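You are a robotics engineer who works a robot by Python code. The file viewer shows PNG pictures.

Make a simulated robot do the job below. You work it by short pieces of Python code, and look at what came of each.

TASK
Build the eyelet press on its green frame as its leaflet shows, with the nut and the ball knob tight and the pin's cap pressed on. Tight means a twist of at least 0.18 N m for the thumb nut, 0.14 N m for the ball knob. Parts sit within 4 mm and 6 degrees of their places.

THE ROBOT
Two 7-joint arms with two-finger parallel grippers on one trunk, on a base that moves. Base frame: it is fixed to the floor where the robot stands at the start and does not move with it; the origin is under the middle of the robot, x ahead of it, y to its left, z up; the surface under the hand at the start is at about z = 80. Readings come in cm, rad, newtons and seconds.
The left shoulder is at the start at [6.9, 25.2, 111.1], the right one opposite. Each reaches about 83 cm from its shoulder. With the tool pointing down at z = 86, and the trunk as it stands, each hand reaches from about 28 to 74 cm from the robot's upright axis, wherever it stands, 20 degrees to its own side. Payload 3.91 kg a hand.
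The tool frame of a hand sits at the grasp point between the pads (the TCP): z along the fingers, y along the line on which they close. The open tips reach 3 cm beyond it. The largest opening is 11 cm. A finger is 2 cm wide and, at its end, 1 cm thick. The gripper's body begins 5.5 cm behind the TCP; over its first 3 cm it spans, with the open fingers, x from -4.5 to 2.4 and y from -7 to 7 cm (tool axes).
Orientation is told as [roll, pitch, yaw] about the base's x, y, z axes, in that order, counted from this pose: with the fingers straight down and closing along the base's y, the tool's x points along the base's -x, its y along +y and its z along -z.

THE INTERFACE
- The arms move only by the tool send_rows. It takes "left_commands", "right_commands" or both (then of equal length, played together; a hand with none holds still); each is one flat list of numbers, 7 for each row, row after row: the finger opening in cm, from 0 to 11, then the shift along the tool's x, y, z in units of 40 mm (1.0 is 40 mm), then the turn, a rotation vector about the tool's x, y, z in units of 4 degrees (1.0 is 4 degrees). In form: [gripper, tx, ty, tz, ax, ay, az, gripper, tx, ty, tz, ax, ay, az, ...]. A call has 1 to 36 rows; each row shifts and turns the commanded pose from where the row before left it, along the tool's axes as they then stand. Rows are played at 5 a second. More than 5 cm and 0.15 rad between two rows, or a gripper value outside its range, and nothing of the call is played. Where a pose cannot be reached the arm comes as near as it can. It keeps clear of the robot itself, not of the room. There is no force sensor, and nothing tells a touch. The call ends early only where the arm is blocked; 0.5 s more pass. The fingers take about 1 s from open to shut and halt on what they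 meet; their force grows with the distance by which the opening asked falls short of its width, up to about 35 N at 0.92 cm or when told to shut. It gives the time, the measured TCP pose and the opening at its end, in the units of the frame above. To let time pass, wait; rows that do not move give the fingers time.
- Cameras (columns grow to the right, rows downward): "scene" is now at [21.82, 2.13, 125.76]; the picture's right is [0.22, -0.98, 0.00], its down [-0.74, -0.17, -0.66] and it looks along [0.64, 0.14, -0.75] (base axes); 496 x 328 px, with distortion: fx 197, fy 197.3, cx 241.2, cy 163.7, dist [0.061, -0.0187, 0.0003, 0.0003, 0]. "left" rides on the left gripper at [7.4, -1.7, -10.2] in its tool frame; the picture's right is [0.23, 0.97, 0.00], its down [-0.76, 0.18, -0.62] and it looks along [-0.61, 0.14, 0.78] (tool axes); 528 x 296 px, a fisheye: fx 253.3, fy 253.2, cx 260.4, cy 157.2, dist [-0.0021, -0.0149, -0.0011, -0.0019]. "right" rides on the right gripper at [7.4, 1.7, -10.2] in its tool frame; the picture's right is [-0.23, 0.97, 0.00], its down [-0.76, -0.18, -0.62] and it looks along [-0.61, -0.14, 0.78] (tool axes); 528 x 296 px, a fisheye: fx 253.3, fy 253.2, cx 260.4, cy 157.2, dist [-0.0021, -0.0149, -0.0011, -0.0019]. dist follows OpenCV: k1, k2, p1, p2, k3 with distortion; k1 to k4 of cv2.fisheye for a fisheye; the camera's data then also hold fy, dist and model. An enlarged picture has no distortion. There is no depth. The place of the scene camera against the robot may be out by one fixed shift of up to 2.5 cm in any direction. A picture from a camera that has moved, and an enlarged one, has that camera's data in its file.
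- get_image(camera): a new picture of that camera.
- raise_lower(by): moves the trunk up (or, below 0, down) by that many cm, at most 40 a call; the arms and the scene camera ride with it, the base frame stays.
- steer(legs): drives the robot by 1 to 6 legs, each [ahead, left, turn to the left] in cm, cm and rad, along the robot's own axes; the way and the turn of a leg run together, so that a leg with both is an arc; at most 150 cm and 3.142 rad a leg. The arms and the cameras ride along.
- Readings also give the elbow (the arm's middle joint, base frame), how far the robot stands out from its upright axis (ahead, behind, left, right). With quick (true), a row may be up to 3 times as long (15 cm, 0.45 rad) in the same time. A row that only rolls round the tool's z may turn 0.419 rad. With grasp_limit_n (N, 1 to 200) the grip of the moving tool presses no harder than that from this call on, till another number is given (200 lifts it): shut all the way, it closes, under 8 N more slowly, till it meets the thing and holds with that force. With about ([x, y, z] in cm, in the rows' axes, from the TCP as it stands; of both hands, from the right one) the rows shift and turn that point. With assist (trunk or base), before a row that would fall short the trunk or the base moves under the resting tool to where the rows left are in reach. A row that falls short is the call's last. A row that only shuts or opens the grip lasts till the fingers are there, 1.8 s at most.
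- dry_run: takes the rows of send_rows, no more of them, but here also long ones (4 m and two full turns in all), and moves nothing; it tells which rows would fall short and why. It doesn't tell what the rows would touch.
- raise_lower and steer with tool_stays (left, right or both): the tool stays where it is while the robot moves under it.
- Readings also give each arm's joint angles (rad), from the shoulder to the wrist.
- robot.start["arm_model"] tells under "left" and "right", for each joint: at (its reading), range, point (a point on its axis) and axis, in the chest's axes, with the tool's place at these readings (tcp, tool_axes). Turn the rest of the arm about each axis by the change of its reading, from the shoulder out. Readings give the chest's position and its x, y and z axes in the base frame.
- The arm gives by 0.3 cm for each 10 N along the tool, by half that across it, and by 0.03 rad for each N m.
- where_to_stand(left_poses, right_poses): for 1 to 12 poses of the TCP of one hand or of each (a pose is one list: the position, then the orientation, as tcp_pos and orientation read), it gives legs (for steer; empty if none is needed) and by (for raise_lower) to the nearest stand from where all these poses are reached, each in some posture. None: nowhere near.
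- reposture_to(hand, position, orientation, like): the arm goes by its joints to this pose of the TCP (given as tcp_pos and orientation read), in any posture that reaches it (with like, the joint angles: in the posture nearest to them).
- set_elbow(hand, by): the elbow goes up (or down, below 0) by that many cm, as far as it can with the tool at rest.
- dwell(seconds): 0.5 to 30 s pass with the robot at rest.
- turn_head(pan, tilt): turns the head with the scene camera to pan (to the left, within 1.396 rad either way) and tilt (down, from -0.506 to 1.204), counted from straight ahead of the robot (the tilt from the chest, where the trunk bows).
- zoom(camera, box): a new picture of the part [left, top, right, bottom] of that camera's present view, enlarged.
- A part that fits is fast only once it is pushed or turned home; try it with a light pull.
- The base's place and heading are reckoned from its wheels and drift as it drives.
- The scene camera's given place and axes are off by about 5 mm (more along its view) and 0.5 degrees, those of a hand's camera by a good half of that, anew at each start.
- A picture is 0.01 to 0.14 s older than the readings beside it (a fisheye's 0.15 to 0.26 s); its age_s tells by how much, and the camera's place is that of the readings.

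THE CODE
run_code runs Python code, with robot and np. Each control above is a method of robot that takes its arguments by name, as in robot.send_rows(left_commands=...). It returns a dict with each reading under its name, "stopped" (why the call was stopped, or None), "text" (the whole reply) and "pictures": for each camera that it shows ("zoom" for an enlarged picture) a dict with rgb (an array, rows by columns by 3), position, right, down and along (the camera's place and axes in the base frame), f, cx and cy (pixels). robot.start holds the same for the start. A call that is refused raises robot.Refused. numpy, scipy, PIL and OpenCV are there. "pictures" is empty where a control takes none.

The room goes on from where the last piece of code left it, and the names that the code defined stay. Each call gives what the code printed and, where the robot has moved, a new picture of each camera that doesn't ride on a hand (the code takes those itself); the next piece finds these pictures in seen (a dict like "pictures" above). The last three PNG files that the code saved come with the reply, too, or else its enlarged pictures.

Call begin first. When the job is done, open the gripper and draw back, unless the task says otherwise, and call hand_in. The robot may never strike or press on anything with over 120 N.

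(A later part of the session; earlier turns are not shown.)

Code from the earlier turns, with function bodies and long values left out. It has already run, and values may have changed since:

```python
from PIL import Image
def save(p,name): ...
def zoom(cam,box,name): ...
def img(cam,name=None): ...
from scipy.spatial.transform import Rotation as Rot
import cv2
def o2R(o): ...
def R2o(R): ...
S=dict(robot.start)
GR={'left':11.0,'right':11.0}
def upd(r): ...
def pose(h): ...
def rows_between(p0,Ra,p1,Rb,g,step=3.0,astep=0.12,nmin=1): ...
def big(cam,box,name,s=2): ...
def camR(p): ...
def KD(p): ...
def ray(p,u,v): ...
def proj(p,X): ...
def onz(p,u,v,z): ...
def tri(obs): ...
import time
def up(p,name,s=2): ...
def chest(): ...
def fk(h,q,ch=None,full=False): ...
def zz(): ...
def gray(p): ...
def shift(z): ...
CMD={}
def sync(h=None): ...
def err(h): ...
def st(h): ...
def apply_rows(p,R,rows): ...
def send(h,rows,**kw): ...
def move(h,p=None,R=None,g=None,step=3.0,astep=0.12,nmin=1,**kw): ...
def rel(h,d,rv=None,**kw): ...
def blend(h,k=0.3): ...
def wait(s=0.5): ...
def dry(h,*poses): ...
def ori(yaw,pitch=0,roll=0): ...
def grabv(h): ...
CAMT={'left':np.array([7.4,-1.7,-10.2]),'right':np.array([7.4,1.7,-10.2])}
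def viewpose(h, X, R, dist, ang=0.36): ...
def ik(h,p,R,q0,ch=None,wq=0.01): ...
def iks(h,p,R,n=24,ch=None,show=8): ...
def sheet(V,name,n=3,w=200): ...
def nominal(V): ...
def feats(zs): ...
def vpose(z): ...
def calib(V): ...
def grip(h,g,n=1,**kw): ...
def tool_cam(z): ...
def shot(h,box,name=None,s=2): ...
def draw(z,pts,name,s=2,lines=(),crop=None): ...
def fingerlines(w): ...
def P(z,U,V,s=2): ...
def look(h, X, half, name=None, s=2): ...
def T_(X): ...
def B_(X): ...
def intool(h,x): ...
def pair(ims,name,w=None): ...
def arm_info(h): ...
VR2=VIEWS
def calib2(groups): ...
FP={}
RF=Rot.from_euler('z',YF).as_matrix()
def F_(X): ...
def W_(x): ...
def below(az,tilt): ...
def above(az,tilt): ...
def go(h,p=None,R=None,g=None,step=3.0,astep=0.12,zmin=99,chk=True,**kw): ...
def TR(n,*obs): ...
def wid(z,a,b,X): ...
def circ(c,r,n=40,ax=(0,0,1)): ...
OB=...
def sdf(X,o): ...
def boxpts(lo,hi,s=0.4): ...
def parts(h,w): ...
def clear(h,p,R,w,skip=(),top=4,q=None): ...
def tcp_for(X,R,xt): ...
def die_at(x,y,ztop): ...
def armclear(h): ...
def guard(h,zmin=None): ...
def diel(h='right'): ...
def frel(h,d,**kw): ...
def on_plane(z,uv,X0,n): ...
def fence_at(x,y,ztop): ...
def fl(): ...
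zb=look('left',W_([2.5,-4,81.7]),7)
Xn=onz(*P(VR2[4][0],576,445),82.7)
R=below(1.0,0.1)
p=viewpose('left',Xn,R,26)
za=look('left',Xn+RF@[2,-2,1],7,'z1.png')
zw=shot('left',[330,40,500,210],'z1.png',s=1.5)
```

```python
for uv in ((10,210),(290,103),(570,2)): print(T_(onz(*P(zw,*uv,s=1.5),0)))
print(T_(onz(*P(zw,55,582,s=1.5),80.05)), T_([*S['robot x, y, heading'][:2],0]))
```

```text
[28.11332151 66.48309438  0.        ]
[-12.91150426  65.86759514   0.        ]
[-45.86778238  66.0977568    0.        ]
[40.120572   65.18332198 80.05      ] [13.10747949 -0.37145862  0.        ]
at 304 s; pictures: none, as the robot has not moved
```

```python
OB['wall']=('b',[-100,54.6,0],[100,70,200]);OB['tension']=('c',[-7.04,25.79],1.8,80,88.7);OB['tensionbase']=('b',[-10,20,80],[-4,31.5,81.7])
for tl in (0,0.2,0.35):
    out=[]
    for a in range(-60,61,10):
        R=below(np.pi/2+np.radians(a),tl);p=tcp_for(W_([3.81,-7.09,83.0+np.sin(tl)]),R,[np.sin(tl)*0+0.0,0,3]);c=clear('left',p,R,3.4,skip=('fence','stud','plate'),top=1)[0];out.append((a,c[0],c[1]))
    print(tl,out)
for az in (0.6,1.0,1.57,2.2):
    R=below(az,0);print(az,clear('left',np.r_[FP['nut'][:2],84.4],R,3.6,skip=('table',),top=3))
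```

```text
0 [(-60, -1.5, 'body'), (-50, -1.26, 'body'), (-40, -0.85, 'body'), (-30, -0.05, 'body'), (-20, 0.4, 'motor'), (-10, 0.5, 'motor'), (0, 0.69, 'motor'), (10, 0.5, 'motor'), (20, 0.4, 'motor'), (30, -0.09, 'body'), (40, -0.79, 'body'), (50, -0.92, 'body'), (60, -1.06, 'body')]
0.2 [(-60, -0.71, 'body'), (-50, -0.29, 'body'), (-40, 0.58, 'body'), (-30, 1.68, 'body'), (-20, 2.17, 'motor'), (-10, 2.35, 'motor'), (0, 2.57, 'motor'), (10, 2.35, 'motor'), (20, 2.17, 'motor'), (30, 1.42, 'body'), (40, 0.54, 'body'), (50, -0.19, 'body'), (60, -0.88, 'cam')]
0.35 [(-60, -0.19, 'body'), (-50, 0.73, 'body'), (-40, 1.85, 'body'), (-30, 2.95, 'fing'), (-20, 2.95, 'fing'), (-10, 2.95, 'fing'), (0, 2.59, 'cam'), (10, 1.36, 'cam'), (20, 1.04, 'cam'), (30, 1.54, 'cam'), (40, -0.07, 'cam'), (50, -1.39, 'cam'), (60, -2.38, 'cam')]
0.6 [(-0.3, 'fing', 'tensionbase'), (1.2, 'body', 'tension'), (2.21, 'fing', 'tension')]
1.0 [(-0.3, 'fing', 'tensionbase'), (1.2, 'body', 'tension'), (2.09, 'fing', 'tension')]
1.57 [(-0.3, 'fing', 'tensionbase'), (1.91, 'body', 'tension'), (3.01, 'fing', 'tension')]
2.2 [(0.22, 'fing', 'tensionbase'), (3.54, 'body', 'tension'), (4.3, 'cam', 'tension')]
at 304 s; pictures: none, as the robot has not moved
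```

```python
print([np.round(F_(onz(*P(za,*uv),81.5)),1) for uv in ((388,175),(560,545),(115,290))])
OB['tensionbase']=('b',[-9.6,22,80],[-4,29.3,81.7])
TN=0.22;ct,sn=np.cos(TN),np.sin(TN)
xtN=np.array([0.1,0,3-0.1*sn/ct])
for az in (1.0,1.57,2.0,2.4):
    R=below(az,TN);p=tcp_for(np.r_[FP['nut'][:2],81.33+sn],R,xtN);q,e=ik('left',p,R,S['left_joint angles']);print(az,np.round(q,2),clear('left',p,R,3.6,skip=('table',),top=3))
```

```text
[array([-9.4, 23. , 81.5]), array([-9.5, 28.6, 81.5]), array([-4.8, 23. , 81.5])]
1.0 [ 1.68  1.4  -1.95  2.11 -2.17  1.16 -1.24] [(0.42, 'fing', 'tensionbase'), (0.7, 'body', 'tension'), (1.96, 'fing', 'tension')]
1.57 [ 1.66  1.33 -1.9   2.05 -2.06  1.28 -0.71] [(0.62, 'body', 'tension'), (1.19, 'fing', 'tensionbase'), (1.57, 'fing', 'tension')]
2.0 [ 1.66  1.3  -1.87  1.98 -1.94  1.32 -0.36] [(1.49, 'body', 'tension'), (2.04, 'fing', 'tensionbase'), (2.69, 'cam', 'tension')]
2.4 [ 1.66  1.28 -1.86  1.91 -1.83  1.34 -0.04] [(1.74, 'body', 'tension'), (2.85, 'fing', 'tensionbase'), (2.97, 'cam', 'tension')]
at 304 s; pictures: none, as the robot has not moved
```

```python
Rn_=below(2.2,TN);pg=tcp_for(np.r_[FP['nut'][:2],81.42+sn],Rn_,xtN);print(clear('left',pg,Rn_,3.6,skip=('table',),top=3))
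go('left',pg+[0,0,12],Rn_,g=3.6);go('left',pg+[0,0,2],step=1.5);wait();st('left')
z=look('left',FP['nut'],3.5);draw(z,[FP['nut']],'z1.png',lines=[circ(FP['nut'],1.22),circ(FP['nut']-[0,0,1.2],1.22)])
```

```text
[(1.78, 'body', 'tension'), (2.46, 'fing', 'tensionbase'), (2.75, 'cam', 'tension')]
L pos [38.79 52.13 86.5 ] err [ 0.05 -0.01 -0.04] [ 0.002  0.001 -0.   ] grip 3.63 q [ 1.68  1.31 -1.83  1.98 -1.87  1.39 -0.2 ] elb [ 16.  61. 118.] t 310.0
at 310 s; pictures: scene, z1.png
```

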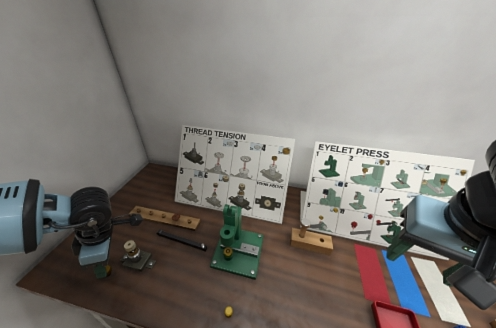

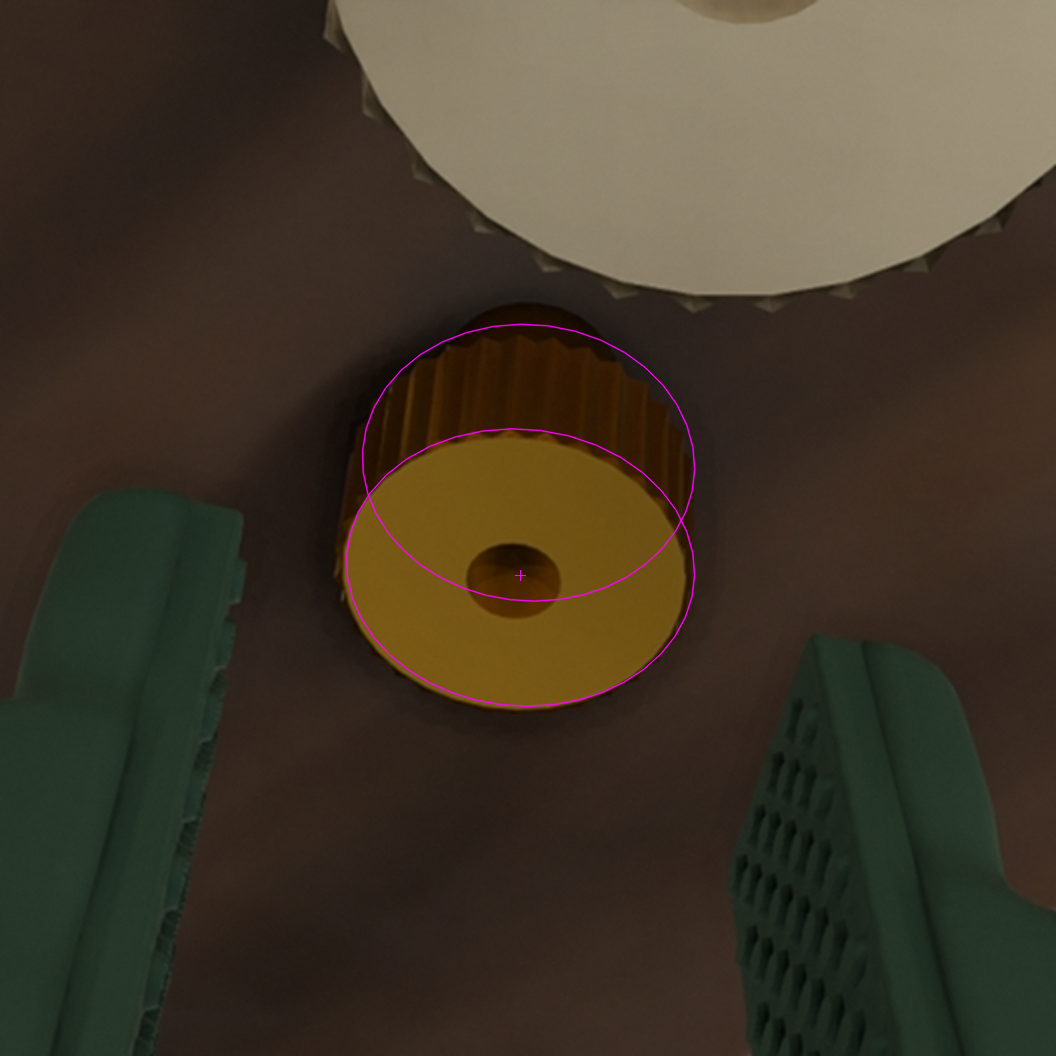

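```python
move('left',pg,step=0.5);wait();print(grip('left',0,2,grasp_limit_n=20));wait();st('left')
za=look('left',FP['nut'],2.6);pgr=CMD['left']
rel('left',[0,0,12],step=1.2);wait()
zb=look('left',FP['nut']+[0,0,12],2.6);pair([za,zb],'z1.png')
```

```text
2.5
L pos [38.82 52.13 84.58] err [ 0.1  -0.01  0.01] [ 0.002  0.001 -0.   ] grip 2.49 q [ 1.64  1.28 -1.84  1.94 -1.89  1.35 -0.2 ] elb [ 17.  61. 117.] t 313.6
at 317 s; pictures: scene, z1.png
```

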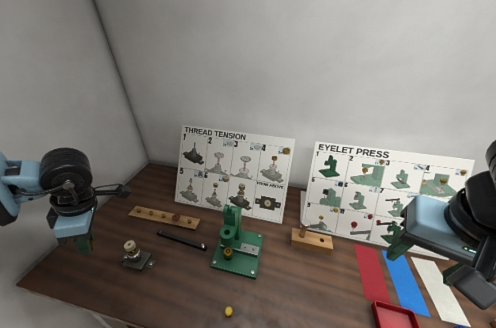

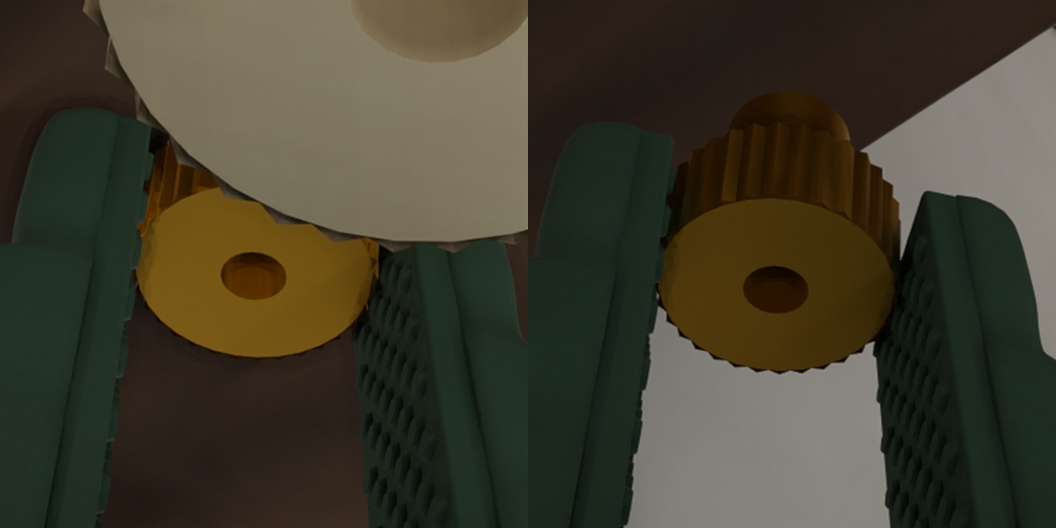

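```python
nT=pgr[1].T@[0,0,1.];X0=pgr[1].T@(FP['nut']-pgr[0])
NUT_T=on_plane(tool_cam(zb),(248,290),X0,nT);print(NUT_T,X0)
def nut_at(x,y,ztop,R): return tcp_for(W_([x,y,ztop]),R,NUT_T)
Rs=below(np.pi/2+0.5,TN)
go('left',W_([-12,10,100]),Rs);go('left',W_([-10,-10,104]));go('left',nut_at(3.81,-9,100,Rs));go('left',nut_at(3.81,-7.09,90,Rs),step=2);go('left',nut_at(3.81,-7.09,85.7,Rs),step=1);wait();st('left');print(armclear('left')[:2])
for az,tl,d in ((0.2,0.95,27),(0.4,0.95,27),(0.6,0.9,27)):
    R=below(az,tl);p=viewpose('right',W_([3.8,-7,83]),R,d);q,e=ik('right',p,R,S['right_joint angles']);print(F_(p),F_(p+R@CAMT['right']),np.round(q,2),e,clear('right',p,R,8,q=q),dry('right',(p,R))[:150])
```

```text
[-0.12031489 -0.03969256  2.27053266] [-5.73755942e-02  8.92576509e-04  2.25631465e+00]
L pos [61.88 17.33 87.85] err [-0.04 -0.07 -0.03] [-0.    -0.001 -0.   ] grip 2.49 q [ 1.71  0.12 -1.74  1.19 -1.67  1.55  0.02] elb [ 44.  35. 114.] t 326.3
[(4.0, 'forearm', 'clevis'), (7.7, 'forearm', 'leaflets')]
[-9.42548202 -9.21860097 90.02588623] [-22.113326   -10.05597824  89.939779  ] [ 1.73  0.04 -2.13  2.1  -2.86  1.67 -1.01] 0.00043000899980088705 [(6.44, 'fing', 'head'), (6.73, 'fing', 'cap'), (6.84, 'body', 'pin'), (7.42, 'fing', 'table')] every row is in reach
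[ -8.72108493 -11.80187432  90.02588623] [-20.98965558 -15.14324527  89.939779  ] [ 2.14 -0.17 -2.51  2.2  -2.86  1.35 -0.57] 0.002170102223491386 [(6.13, 'cam', 'pin'), (6.67, 'body', 'pin'), (6.89, 'fing', 'cap'), (7.42, 'fing', 'table')] every row is in reach
[ -7.21387259 -13.98598141  90.68695756] [-18.56461494 -19.69167391  91.2307601 ] [ 1.59  0.51 -1.87  2.22 -2.86  1.17 -1.7 ] 0.10242312837569253 [(3.89, 'cam', 'pin'), (7.89, 'fing', 'plate'), (7.99, 'fing', 'table'), (8.01, 'body', 'pin')] right hand would fall short: row 4 (row 4: joint 5 at its end (1 is at the shoulder); short by 3.4 cm and 0.14 rad; another posture of the arm reaches
at 326 s; pictures: scene
```

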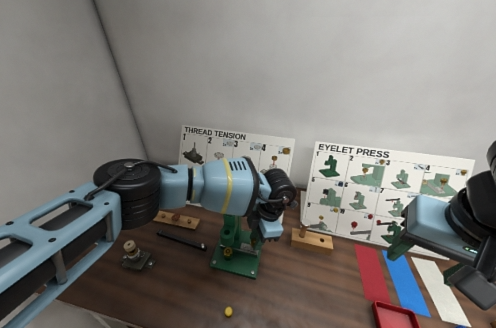

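```python
R=below(0.2,0.9);p=viewpose('right',W_([3.8,-7,83]),R,28.5);print(F_(p),dry('right',(W_([-11,-12,100]),below(0.1,0.6)),(p,R)))
go('right',W_([-11,-12,100]),below(0.1,0.6),g=7);go('right',p,R);wait();st('right')
def cur(h): return vpose({'tcp':pose(h),'cmd':CMD[h]})
def nl():
    p,R=cur('left');t=p+R@NUT_T;a=R@nT;return [circ(t,1.22,ax=a),circ(t-2.33*a,0.7,ax=a),circ(W_([3.81,-7.09,82.8]),0.2),circ(W_([3.81,-7.09,81.6]),0.3)]
za=look('left',W_([3.81,-7.09,83.6]),2.4);draw(za,[],'z1.png',lines=nl())
zb=look('right',W_([3.81,-7.09,83.6]),2.4);draw(zb,[],'z2.png',lines=nl())
```

```text
[-10.48389246  -9.31110067  91.14422201] every row is in reach
R pos [47.85 12.87 91.36] err [-0.12 -0.    0.16] [-0.001  0.001  0.001] grip 6.98 q [ 1.8   0.01 -2.12  2.14 -2.75  1.66 -0.97] elb [ 54. -13. 116.] t 330.9
at 331 s; pictures: scene, z1.png, z2.png
```

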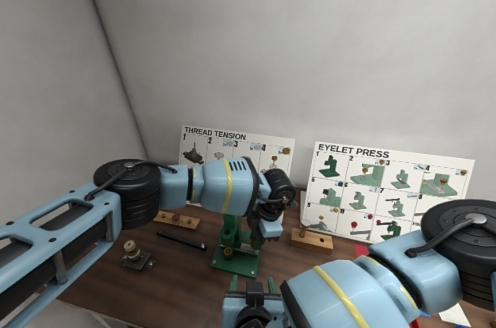

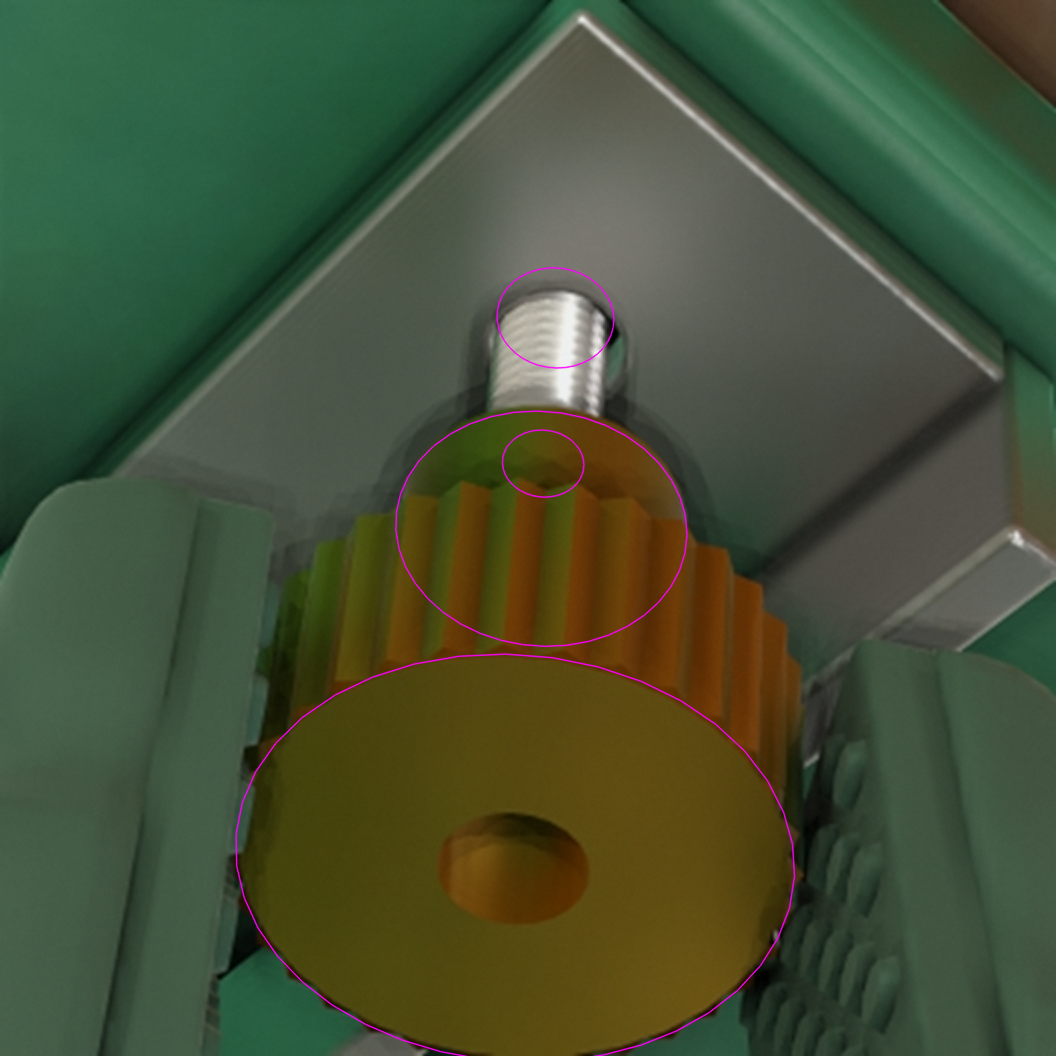

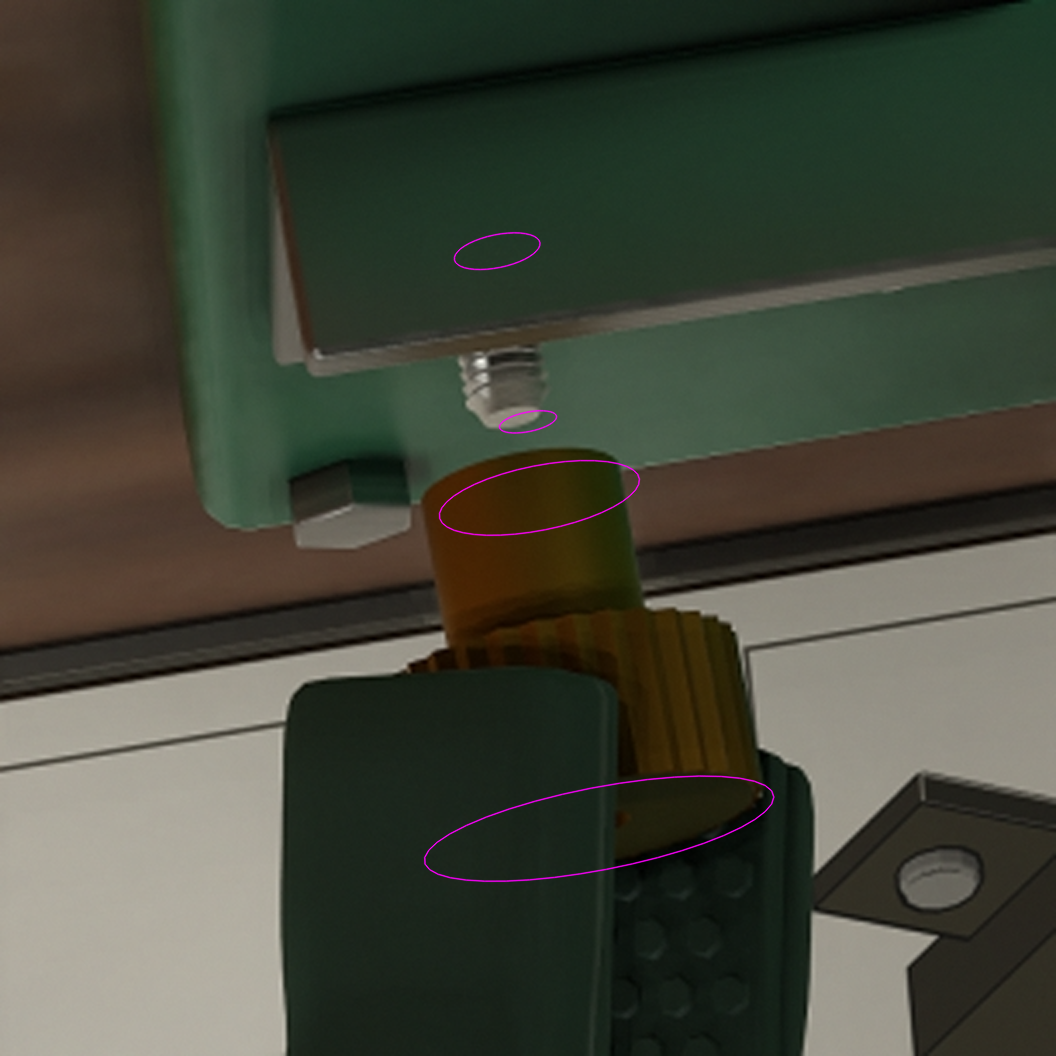

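```python
frel('left',[0.03,0,-0.5],step=0.2);wait();st('left');ims=[look('right',W_([3.81,-7.09,83.3]),2.0)]
for i in range(2):
    frel('left',[0,0,-0.3],step=0.15);wait();st('left');ims.append(look('right',W_([3.81,-7.09,83.3]),2.0))
pair(ims,'z1.png');print(ims[0]['f'])
```

```text
L pos [61.89 17.42 87.46] err [-0.06  0.02  0.08] [-0.    -0.001 -0.   ] grip 2.49 q [ 1.7   0.12 -1.74  1.18 -1.68  1.54  0.02] elb [ 43.  35. 114.] t 332.2
L pos [62.01 17.29 87.  ] err [ 0.06 -0.11 -0.08] [ 0.001  0.    -0.   ] grip 2.49 q [ 1.69  0.12 -1.74  1.17 -1.68  1.54  0.01] elb [ 43.  35. 114.] t 333.4
L pos [61.88 17.36 86.74] err [-0.07 -0.04 -0.04] [ 0.001  0.    -0.   ] grip 2.49 q [ 1.69  0.11 -1.74  1.17 -1.68  1.53  0.01] elb [ 43.  35. 114.] t 334.5
1969.7
at 335 s; pictures: scene, z1.png
```

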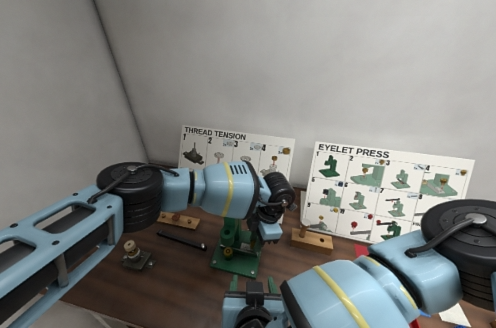

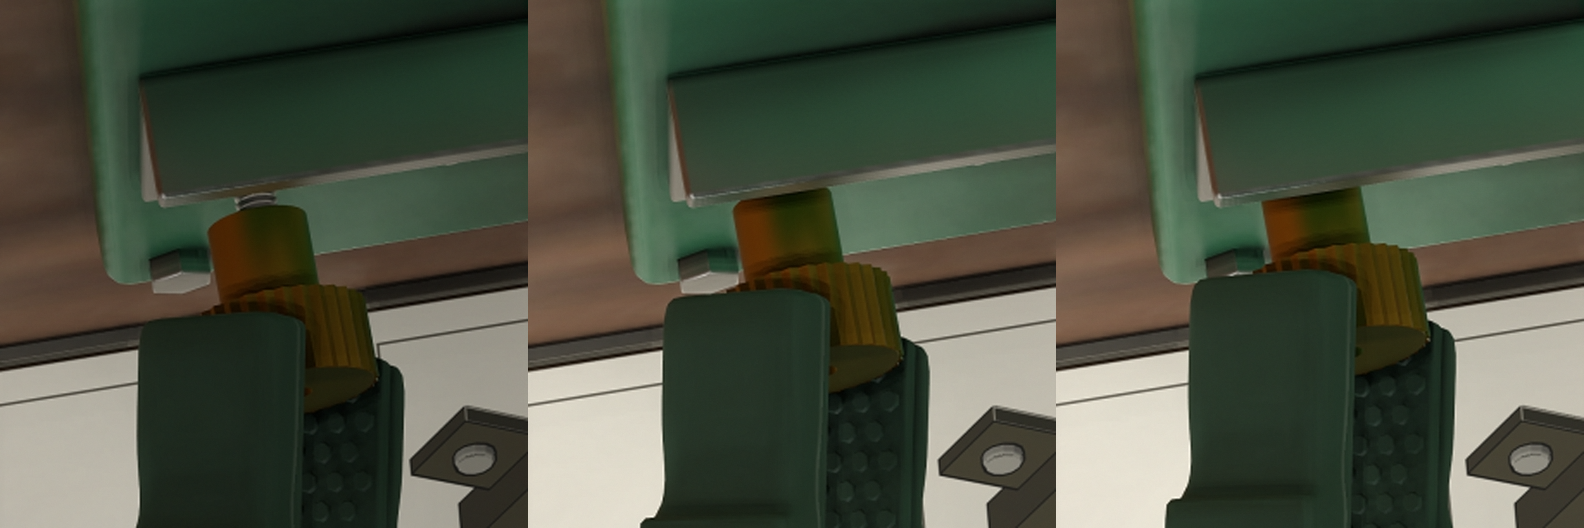

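```python
def track(z0,z,c,hw=(25,25),sr=70):
    g0=gray(z0);g=gray(z);u,v=int(c[0]),int(c[1]);t=g0[v-hw[1]:v+hw[1],u-hw[0]:u+hw[0]]
    x0,y0=max(u-hw[0]-sr,0),max(v-hw[1]-sr,0);m=cv2.matchTemplate(g[y0:v+hw[1]+sr,x0:u+hw[0]+sr],t,cv2.TM_CCOEFF_NORMED);_,mx,_,l=cv2.minMaxLoc(m)
    def sub(a,b,c): return 0.5*(a-c)/(a-2*b+c)
    dx=sub(*m[l[1],l[0]-1:l[0]+2]) if 0<l[0]<m.shape[1]-1 else 0;dy=sub(*m[l[1]-1:l[1]+2,l[0]]) if 0<l[1]<m.shape[0]-1 else 0
    return np.round([x0+l[0]+dx-(u-hw[0]),y0+l[1]+dy-(v-hw[1]),mx],2)
z0=ims[-1];ims=[]
for i in range(4):
    frel('left',[0,0,-0.15],step=0.15);wait();z=look('right',W_([3.81,-7.09,83.3]),2.0);ims.append(z)
    t=track(z0,z,(340,275),(30,35));print(round((CMD['left'][0]+CMD['left'][1]@NUT_T)[2],2),t,track(z0,z,(170,285),(45,25)),np.round(err('left')[0],2))
    if abs(t[1])<(i+1)*10.2-9: break
pair(ims[-2:],'z1.png')
```

```text
84.44 [-0.08  0.73  0.99] [-0.25  0.63  0.98] [-0.07 -0.04  0.11]
at 336 s; pictures: scene, z1.png
```

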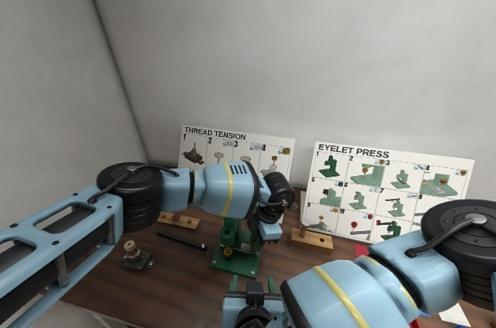

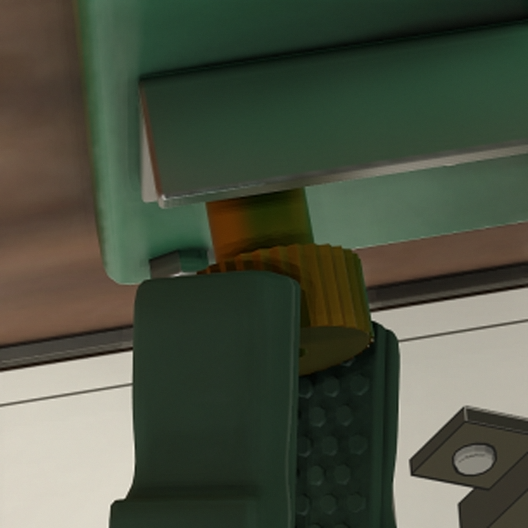

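```python
def turn_about(h,C,ang,dz=0.0,axis=(0,0,1),astep=0.1,g=None):
    p0,Ra=CMD[h];n=int(np.ceil(abs(ang)/astep));rows=[];p,R=p0,Ra;axis=np.array(axis,float)
    if g is not None: GR[h]=g
    for i in range(1,n+1):
        Q=Rot.from_rotvec(axis*ang*i/n).as_matrix();p1=C+Q@(p0-C)+axis*dz*i/n;R1=Q@Ra
        rows+=rows_between(p,R,p1,R1,GR[h],step=4,astep=0.45 if astep>0.14 else 0.15);p,R=p1,R1
    return send(h,rows)
CN=CMD['left'][0]+CMD['left'][1]@NUT_T;print(F_(CN))
turn_about('left',CN,-1.05,dz=-0.03);wait();st('left');print(armclear('left')[:1])
za=look('right',W_([3.81,-7.09,83.3]),2.0)
zb=look('left',W_([3.81,-7.09,84]),2.4);pair([ims[-1],za,zb],'z1.png')
```

```text
[ 3.831811  -7.1072702 84.4409603]
L pos [61.26 17.16 86.76] err [-0.07 -0.18  0.16] [ 0.004 -0.001  0.001] grip 2.49 q [ 1.75  0.18 -1.85  1.41 -1.84  1.4  -0.81] elb [ 43.  37. 115.] t 338.6
[(3.9, 'forearm', 'clevis')]
at 339 s; pictures: scene, z1.png
```

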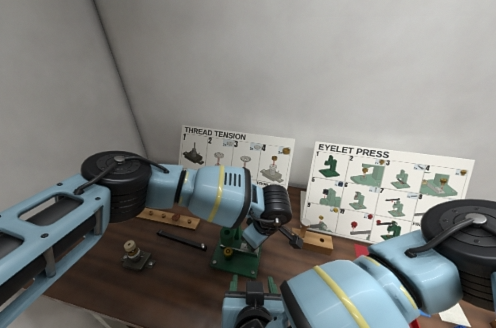

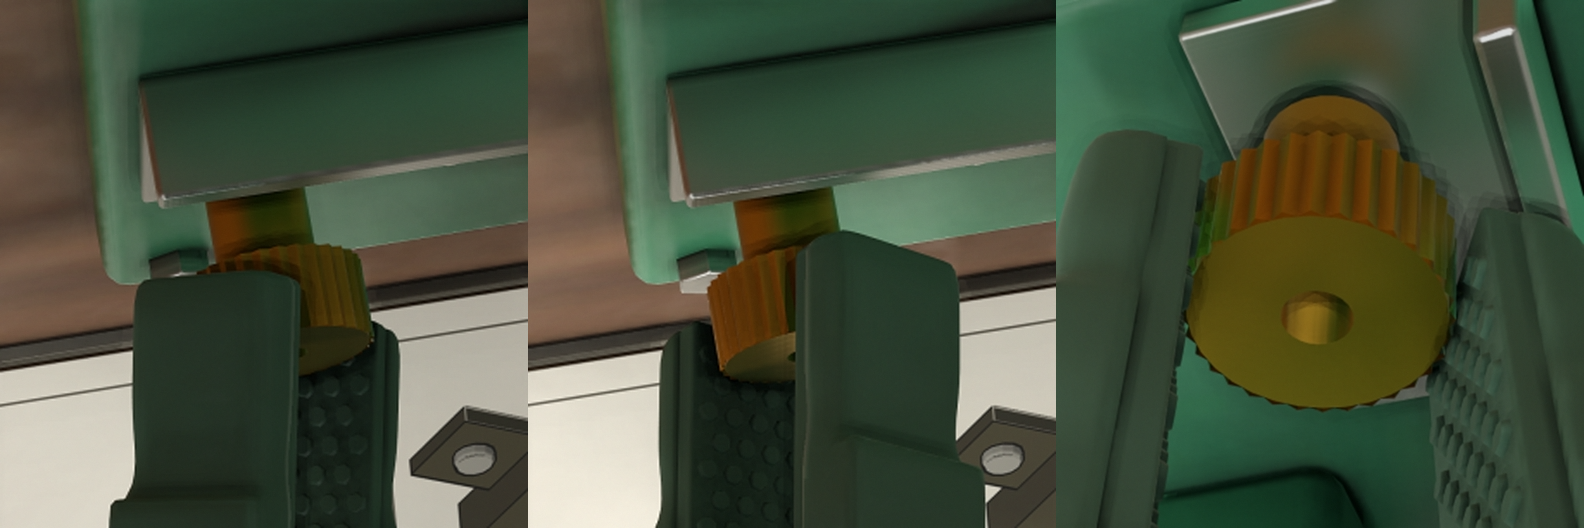

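```python
zref=za;zl0=zb
NL=[]
def stroke(press=0.1,F=20,down=0.0,A=1.05):
    global CN
    grip('left',3.3,1)
    turn_about('left',CN,A,dz=press-down);
    grip('left',0,1,grasp_limit_n=F);send('left',[[0,0,0,0,0,0,0]])
    a=shot('left',LB)
    turn_about('left',CN,-A,dz=-press);wait()
    b=shot('left',LB);z=look('right',W_([3.81,-7.09,83.3]),2.0)
    t=track(zref,z,(215,350),(25,35),sr=60)
    e,rv=err('left');NL.append((a,b,z))
    print(len(NL),'top',round((CMD['left'][0]+CMD['left'][1]@NUT_T)[2],2),'trk',t,'err',np.round(e,2),np.round(rv,3),'w',S['left_grip_width'],'knurl',track(a,b,(264,175),(60,22),sr=14),S['clock'])
c=proj(img('left'),W_([3.81,-7.09,84]))[0];LB=[c[0]-41,c[1]-41,c[0]+41,c[1]+41]
for i in range(3): stroke(down=0.02)
pair([NL[-1][0],NL[-1][1],NL[-1][2]],'z1.png')
```

```text
1 top 84.39 trk [ 0.34 -1.65  0.96] err [-0.02 -0.07  0.15] [-0.    -0.004 -0.007] w 2.39 knurl [-0.99  9.44  0.88] 346.1
2 top 84.37 trk [ 0.6  -1.11  0.96] err [0.07 0.01 0.23] [-0.004 -0.001  0.   ] w 2.47 knurl [-0.85 12.32  0.86] 353.9
3 top 84.35 trk [-0.47 -2.99  0.98] err [ 0.05 -0.01  0.23] [-0.    -0.004 -0.002] w 2.48 knurl [-0.85  1.87  0.87] 361.4
at 361 s; pictures: scene, z1.png
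```

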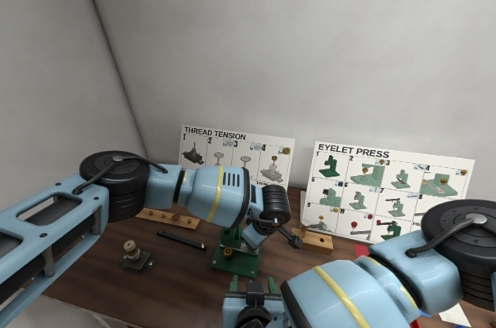

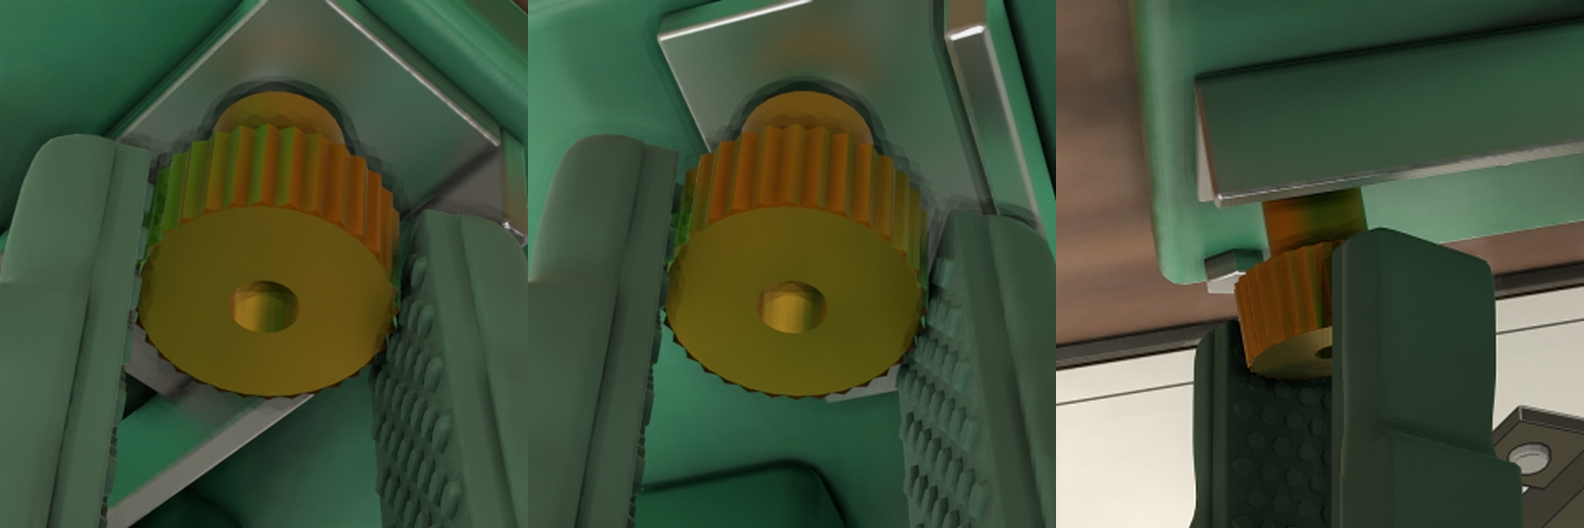

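```python
t0=time.time()
for i in range(6): stroke(down=0.015)
print(time.time()-t0)
pair([NL[-1][1],NL[-1][2]],'z1.png')
```

```text
4 top 84.34 trk [ 0.13 -3.34  0.95] err [-0.07  0.14  0.32] [-0.005 -0.002 -0.002] w 2.39 knurl [ 0.09 -0.83  0.87] 369.1
5 top 84.32 trk [-0.98 -4.69  0.97] err [-0.    0.08  0.24] [-0.007 -0.004 -0.004] w 2.45 knurl [ 0.9  -0.23  0.86] 376.8
6 top 84.31 trk [-1.33 -6.79  0.96] err [0.1  0.21 0.51] [-0.006 -0.004 -0.003] w 2.49 knurl [-1.31 -0.37  0.83] 384.6
7 top 84.29 trk [-0.79 -6.73  0.94] err [0.2  0.3  0.43] [-0.003 -0.006  0.   ] w 2.39 knurl [-1.08 -0.16  0.77] 392.2
8 top 84.28 trk [-6.05  5.18  0.97] err [0.09 0.3  0.36] [-0.006 -0.008 -0.006] w 2.48 knurl [0.41 0.02 0.73] 399.9
9 top 84.26 trk [-6.75  1.9   0.95] err [0.04 0.3  0.4 ] [-0.006 -0.006 -0.001] w 2.49 knurl [-2.68 -1.25  0.69] 407.6
85.13603782653809
at 408 s; pictures: scene, z1.png
```

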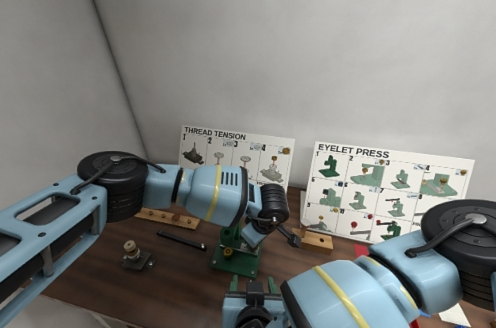

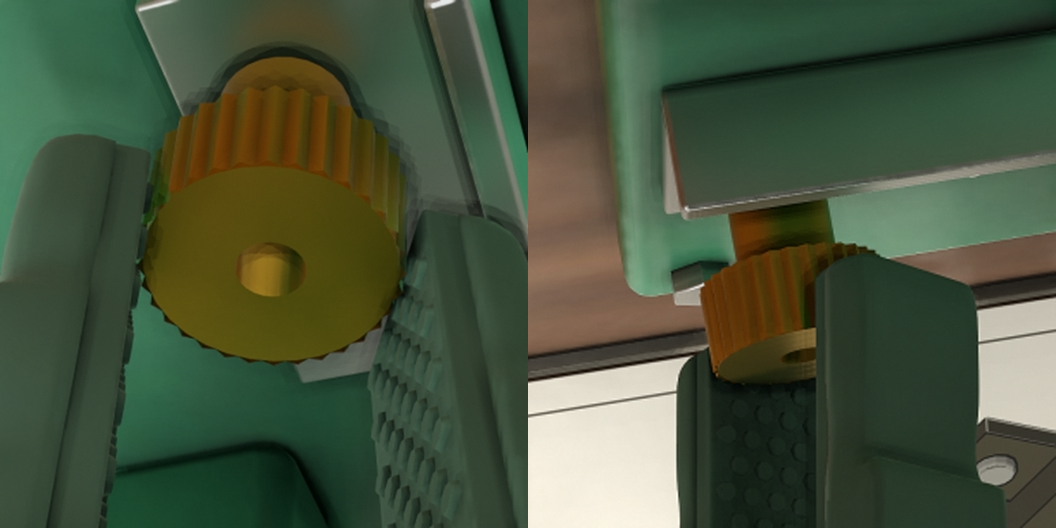

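```python
def nut_height(z):
    # nut's drop against the fence, from the side view (px -> cm)
    f=track(zref,z,(165,185),(30,30),sr=40);t=track(zref,z,(210,352),(22,32),sr=70)
    return 84.55+(t[1]-f[1])/69.0*1.03,t[2],f[2]
ZN=nut_height(NL[-1][2])[0];print(ZN)
Rs0=below(np.pi/2+0.5,TN)
def stroke(press=0.06,F=20,A=1.05,drop=0.016):
    global CN,ZN
    grip('left',3.3,1);blend('left',0.4)
    turn_about('left',CMD['left'][0]+CMD['left'][1]@NUT_T,A,astep=0.135);blend('left',0.4)
    move('left',nut_at(3.81,-7.09,ZN+0.02,Rs0),Rs0)
    grip('left',0,1,grasp_limit_n=F);send('left',[[0,0,0,0,0,0,0]])
    a=shot('left',LB);CN=CMD['left'][0]+CMD['left'][1]@NUT_T
    turn_about('left',CN,-A,dz=-press);wait()
    b=shot('left',LB);z=look('right',W_([3.81,-7.09,83.3]),2.0)
    hgt,c1,c2=nut_height(z);ZN=hgt if (c1>0.85 and c2>0.85 and abs(hgt-ZN)<0.08) else ZN-drop
    e,rv=err('left');NL.append((a,b,z))
    print(len(NL),'top',round(hgt,3),c1,c2,'err',np.round(e,2),np.round(rv,3),'w',S['left_grip_width'],'knurl',track(a,b,(264,150),(50,30),sr=12),S['clock'])
grip('left',3.3,1);blend('left',0.8)
for i in range(6): stroke()
pair([NL[-1][0],NL[-1][1],NL[-1][2]],'z1.png')
```

```text
84.39445507246377
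10 top 84.362 0.96 0.98 err [-0.07  0.02 -0.06] [-0.003 -0.004 -0.006] w 2.39 knurl [-0.19 -0.19  0.86] 415.5
11 top 84.365 0.97 0.98 err [ 0.05 -0.05 -0.01] [-0.003 -0.004  0.004] w 2.45 knurl [0.95 0.74 0.86] 423.0
12 top 84.34 0.96 0.99 err [-0.02  0.02 -0.02] [-0.003 -0.002 -0.005] w 2.47 knurl [-0.56  0.98  0.81] 430.8
13 top 84.333 0.95 0.97 err [0.03 0.06 0.02] [-0.002 -0.002 -0.003] w 2.39 knurl [0.17 0.09 0.83] 438.3
14 top 84.307 0.98 0.98 err [0.02 0.06 0.05] [-0.003 -0.005 -0.003] w 2.46 knurl [0.75 0.19 0.82] 445.6
15 top 84.278 0.97 0.97 err [-0.06 -0.17 -0.06] [-0.005  0.001 -0.002] w 2.44 knurl [-0.38 -0.19  0.9 ] 453.5
at 453 s; pictures: scene, z1.png
```

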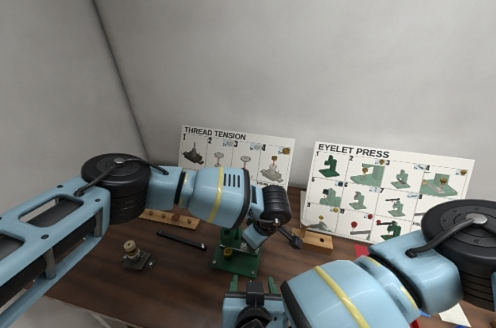

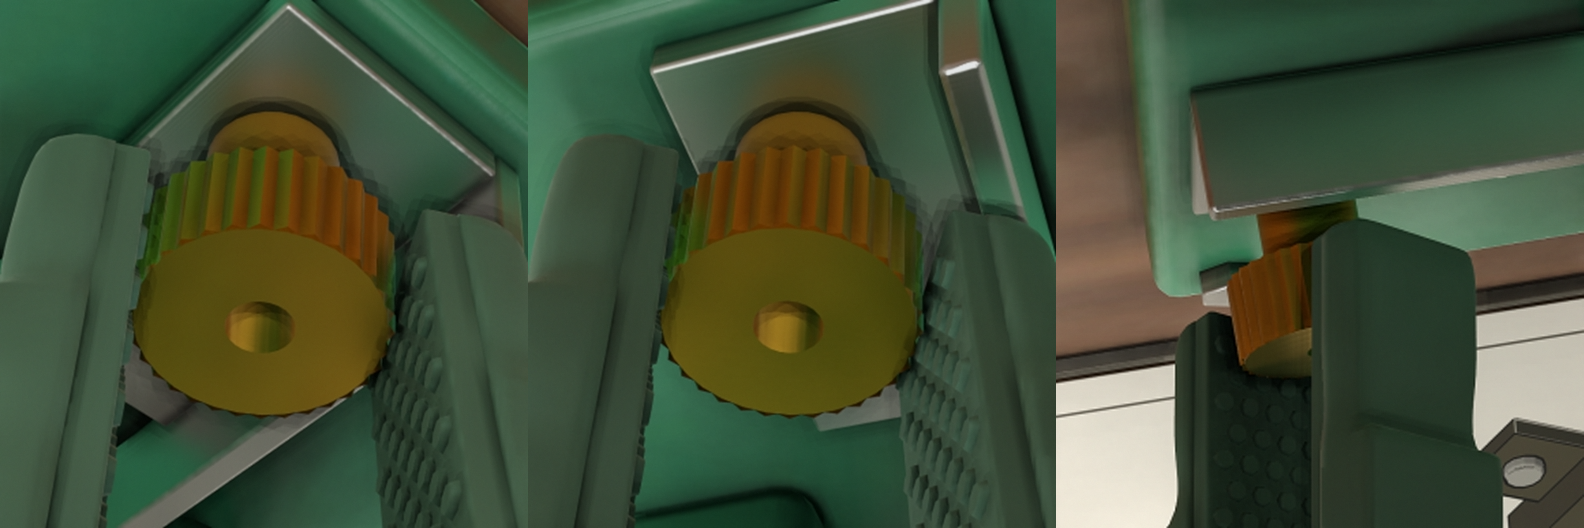

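```python
def stroke(press=0.06,F=20,A=1.05,drop=0.016):
    global CN,ZN
    grip('left',3.3,1);blend('left',0.4)
    turn_about('left',CMD['left'][0]+CMD['left'][1]@NUT_T,A,astep=0.135);blend('left',0.4)
    move('left',nut_at(3.81,-7.09,max(ZN+0.05,84.2),Rs0),Rs0)
    grip('left',0,1,grasp_limit_n=F);send('left',[[0,0,0,0,0,0,0]]*2)
    a=shot('left',LB);CN=CMD['left'][0]+CMD['left'][1]@NUT_T;w0=S['left_grip_width']
    turn_about('left',CN,-A,dz=-press);wait()
    b=shot('left',LB);z=look('right',W_([3.81,-7.09,83.3]),2.0)
    hgt,c1,c2=nut_height(z);ZN=hgt if (c1>0.85 and c2>0.85 and abs(hgt-ZN)<0.08) else ZN-drop
    e,rv=err('left');NL.append((a,b,z));k=track(a,b,(264,150),(50,30),sr=12)
    print(len(NL),'top',round(hgt,3),c1,c2,'err',np.round(e,2),np.round(rv,3),'w',w0,S['left_grip_width'],'knurl',k,S['clock'])
    return rv[2]>0.009 or abs(k[0])>3.5 or abs(w0-S['left_grip_width'])>0.03
for i in range(14):
    if stroke(): break
pair([NL[-1][0],NL[-1][1],NL[-1][2]],'z1.png')
```

```text
16 top 84.261 0.95 0.98 err [ 0.07 -0.11 -0.02] [ 0.004 -0.003  0.005] w 2.38 2.38 knurl [-0.13  0.12  0.83] 461.2
17 top 84.26 0.97 0.98 err [0.06 0.07 0.11] [-0.001 -0.006 -0.005] w 2.46 2.46 knurl [1.05 0.9  0.8 ] 468.6
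18 top 84.234 0.97 0.98 err [ 0.08  0.02 -0.17] [-0.003 -0.001 -0.004] w 2.49 2.49 knurl [-0.03 -0.32  0.87] 476.5
19 top 84.217 0.95 0.98 err [-0.05 -0.07  0.12] [-0.001 -0.006 -0.002] w 2.42 2.42 knurl [-0.32 -0.28  0.85] 484.4
20 top 84.204 0.98 0.98 err [0.02 0.04 0.01] [ 0.    -0.005 -0.004] w 2.46 2.46 knurl [0.77 0.28 0.8 ] 492.0
21 top 84.174 0.98 0.98 err [-0.09 -0.06  0.06] [-0.002 -0.006  0.004] w 2.45 2.45 knurl [-0.94  0.08  0.83] 499.5
22 top 84.152 0.95 0.98 err [0.1  0.08 0.1 ] [ 0.001 -0.004 -0.001] w 2.4 2.4 knurl [-0.73  0.26  0.81] 507.3
23 top 84.162 0.96 0.98 err [0.03 0.03 0.1 ] [-0.001  0.     0.002] w 2.45 2.45 knurl [ 0.04 -0.09  0.8 ] 514.8
24 top 84.152 0.98 0.98 err [0.13 0.14 0.03] [-0.001 -0.005 -0.004] w 2.49 2.38 knurl [-3.05 -7.57  0.76] 522.7
at 523 s; pictures: scene, z1.png
```

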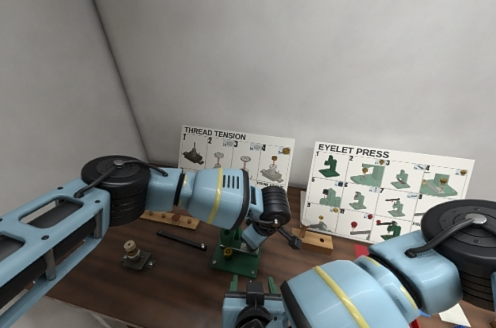

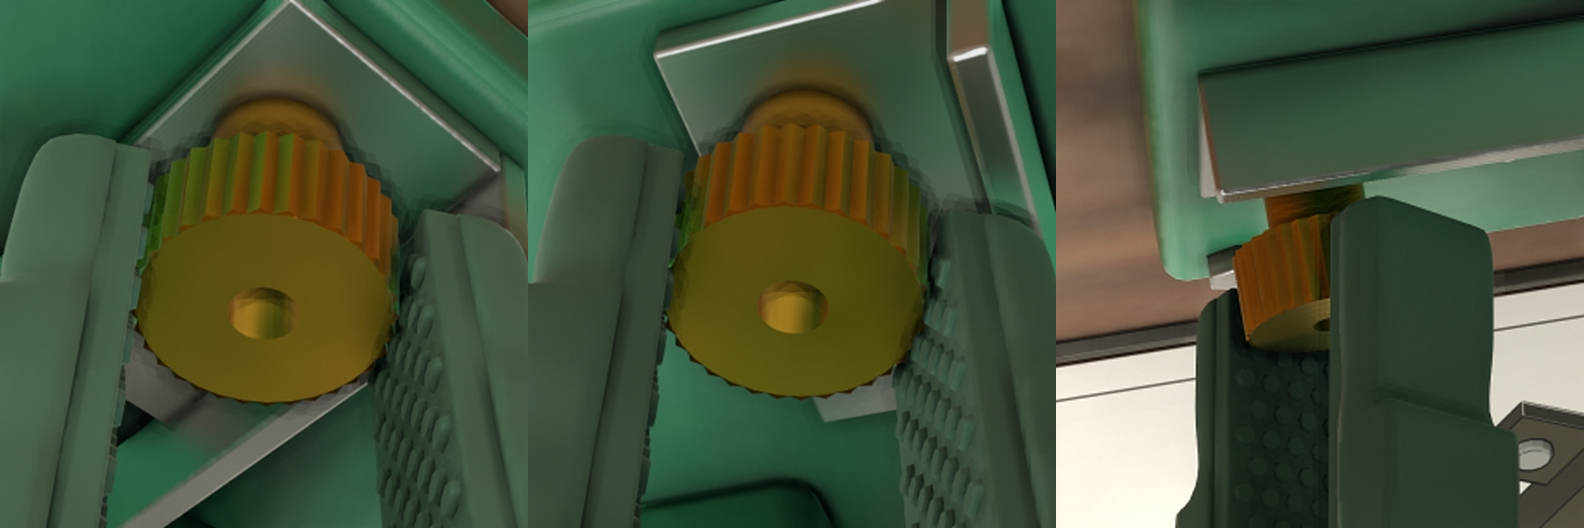

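```python
def regrip(F,A=1.05):
    grip('left',3.3,1);blend('left',0.4)
    turn_about('left',CMD['left'][0]+CMD['left'][1]@NUT_T,A,astep=0.135);blend('left',0.4)
    move('left',nut_at(3.81,-7.09,max(ZN+0.05,84.2),Rs0),Rs0)
    grip('left',0,1,grasp_limit_n=F);send('left',[[0,0,0,0,0,0,0]]*2);wait()
regrip(20)
a=shot('left',LB);CN=CMD['left'][0]+CMD['left'][1]@NUT_T;ims=[a];print(S['left_grip_width'],np.round(err('left')[1],3))
for i in range(8):
    turn_about('left',CN,-0.05);wait();b=shot('left',LB);ims.append(b)
    print(i,S['left_grip_width'],np.round(err('left')[1],3),'knurl',track(ims[-2],b,(264,150),(50,30),sr=12),'hole',track(ims[-2],b,(262,312),(45,40),sr=12))
Image.fromarray(np.vstack([np.hstack([x['rgb'][80:260,120:420] for x in ims[k:k+3]]) for k in (0,3,6)])).save('z1.png')
```

```text
2.47 [-0.     0.002 -0.002]
0 2.47 [-0.002  0.004  0.008] knurl [-1.44  0.99  0.97] hole [-0.03  1.03  0.99]
1 2.45 [-0.004  0.006  0.007] knurl [-6.37  4.64  0.91] hole [-0.68  4.05  0.99]
2 2.48 [-0.004  0.003  0.006] knurl [-4.35 -4.23  0.89] hole [ 1.2  -3.85  0.99]
3 2.48 [-0.004  0.005  0.006] knurl [-5.29  0.3   0.9 ] hole [0.47 0.09 0.99]
4 2.47 [-0.    -0.001  0.003] knurl [-5.71  2.04  0.84] hole [-0.48  1.5   0.99]
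5 2.45 [-0.002  0.003  0.004] knurl [-5.42  0.74  0.89] hole [0.48 0.57 0.99]
6 2.43 [-0.003  0.003  0.002] knurl [-6.21  0.95  0.86] hole [0.41 0.61 0.99]
7 2.4 [-0.002  0.002  0.001] knurl [-5.81 -1.01  0.82] hole [ 0.7  -1.19  0.99]
at 535 s; pictures: scene, z1.png
```

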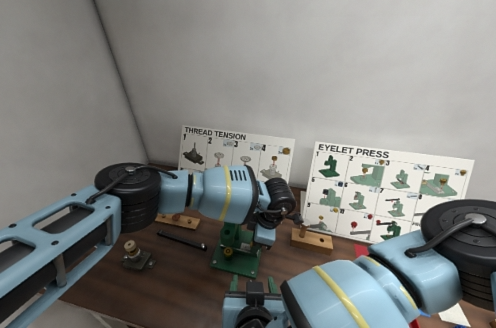

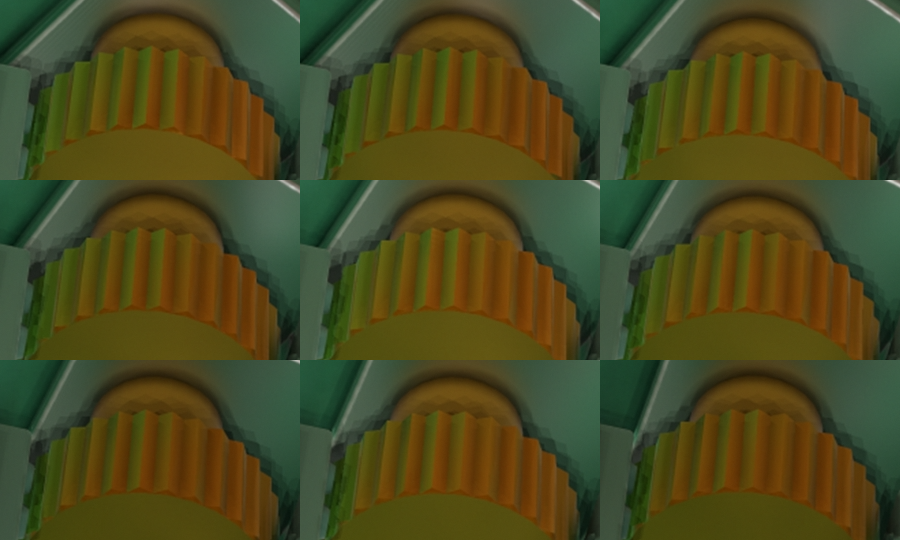

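```python
def imrot(a,b,mask=None):
    # rotation of the camera about the vertical between two pictures, from plate features (planar fit at z=81.4)
    ga,gb=[cv2.cvtColor(x['rgb'],cv2.COLOR_RGB2GRAY) for x in (a,b)]
    pts=cv2.goodFeaturesToTrack(ga,150,0.01,8,mask=mask)
    p2,s,e=cv2.calcOpticalFlowPyrLK(ga,gb,pts,None,winSize=(25,25),maxLevel=3)
    A=np.array([onz(a,*p[0],81.4)[:2] for p in pts]);B=np.array([onz(a,*p[0],81.4)[:2] for p in p2])
    M,inl=cv2.estimateAffinePartial2D(A.astype(np.float32),B.astype(np.float32),ransacReprojThreshold=0.02)
    return -np.arctan2(M[1,0],M[0,0]),int(inl.sum()),len(pts)
regrip(30,A=0.4)
a=shot('left',LB);CN=CMD['left'][0]+CMD['left'][1]@NUT_T;ims=[a];print(S['left_grip_width'],np.round(err('left')[1],3))
for i in range(5):
    turn_about('left',CN,-0.05);wait();b=shot('left',LB);ims.append(b)
    print(i,S['left_grip_width'],np.round(err('left')[1],3),S['left_joint angles'][6],'knurl',track(ims[-2],b,(264,150),(50,30),sr=12),'hole',track(ims[-2],b,(262,312),(45,40),sr=12))
WB=[130,0,390,110]
a=shot('left',WB);grip('left',3.0,2);wait();b=shot('left',WB);print(np.round(err('left')[1],3),S['left_joint angles'][6])
m=np.zeros(a['rgb'].shape[:2],np.uint8);m[:330]=255
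print(imrot(a,b,m));pair([a,b],'z1.png')
```

```text
2.43 [ 0.002  0.002 -0.001]
0 2.43 [0.001 0.001 0.004] -0.037 knurl [-0.1  -0.03  0.99] hole [ 0.16 -0.02  0.99]
1 2.43 [0.001 0.002 0.005] -0.075 knurl [-0.02 -0.04  0.99] hole [ 0.24 -0.03  0.99]
2 2.43 [0.004 0.001 0.003] -0.115 knurl [ 0.03 -0.04  0.99] hole [ 0.18 -0.03  0.99]
3 2.43 [0.    0.001 0.004] -0.155 knurl [-0.07 -0.04  0.99] hole [ 0.16 -0.03  0.99]
4 2.43 [ 0.003 -0.001 -0.001] -0.197 knurl [-0.    0.01  0.99] hole [ 0.15 -0.02  1.  ]
[ 0.003 -0.001 -0.001] -0.197
(np.float64(-0.001409763856637252), 7, 25)
at 545 s; pictures: scene, z1.png
```

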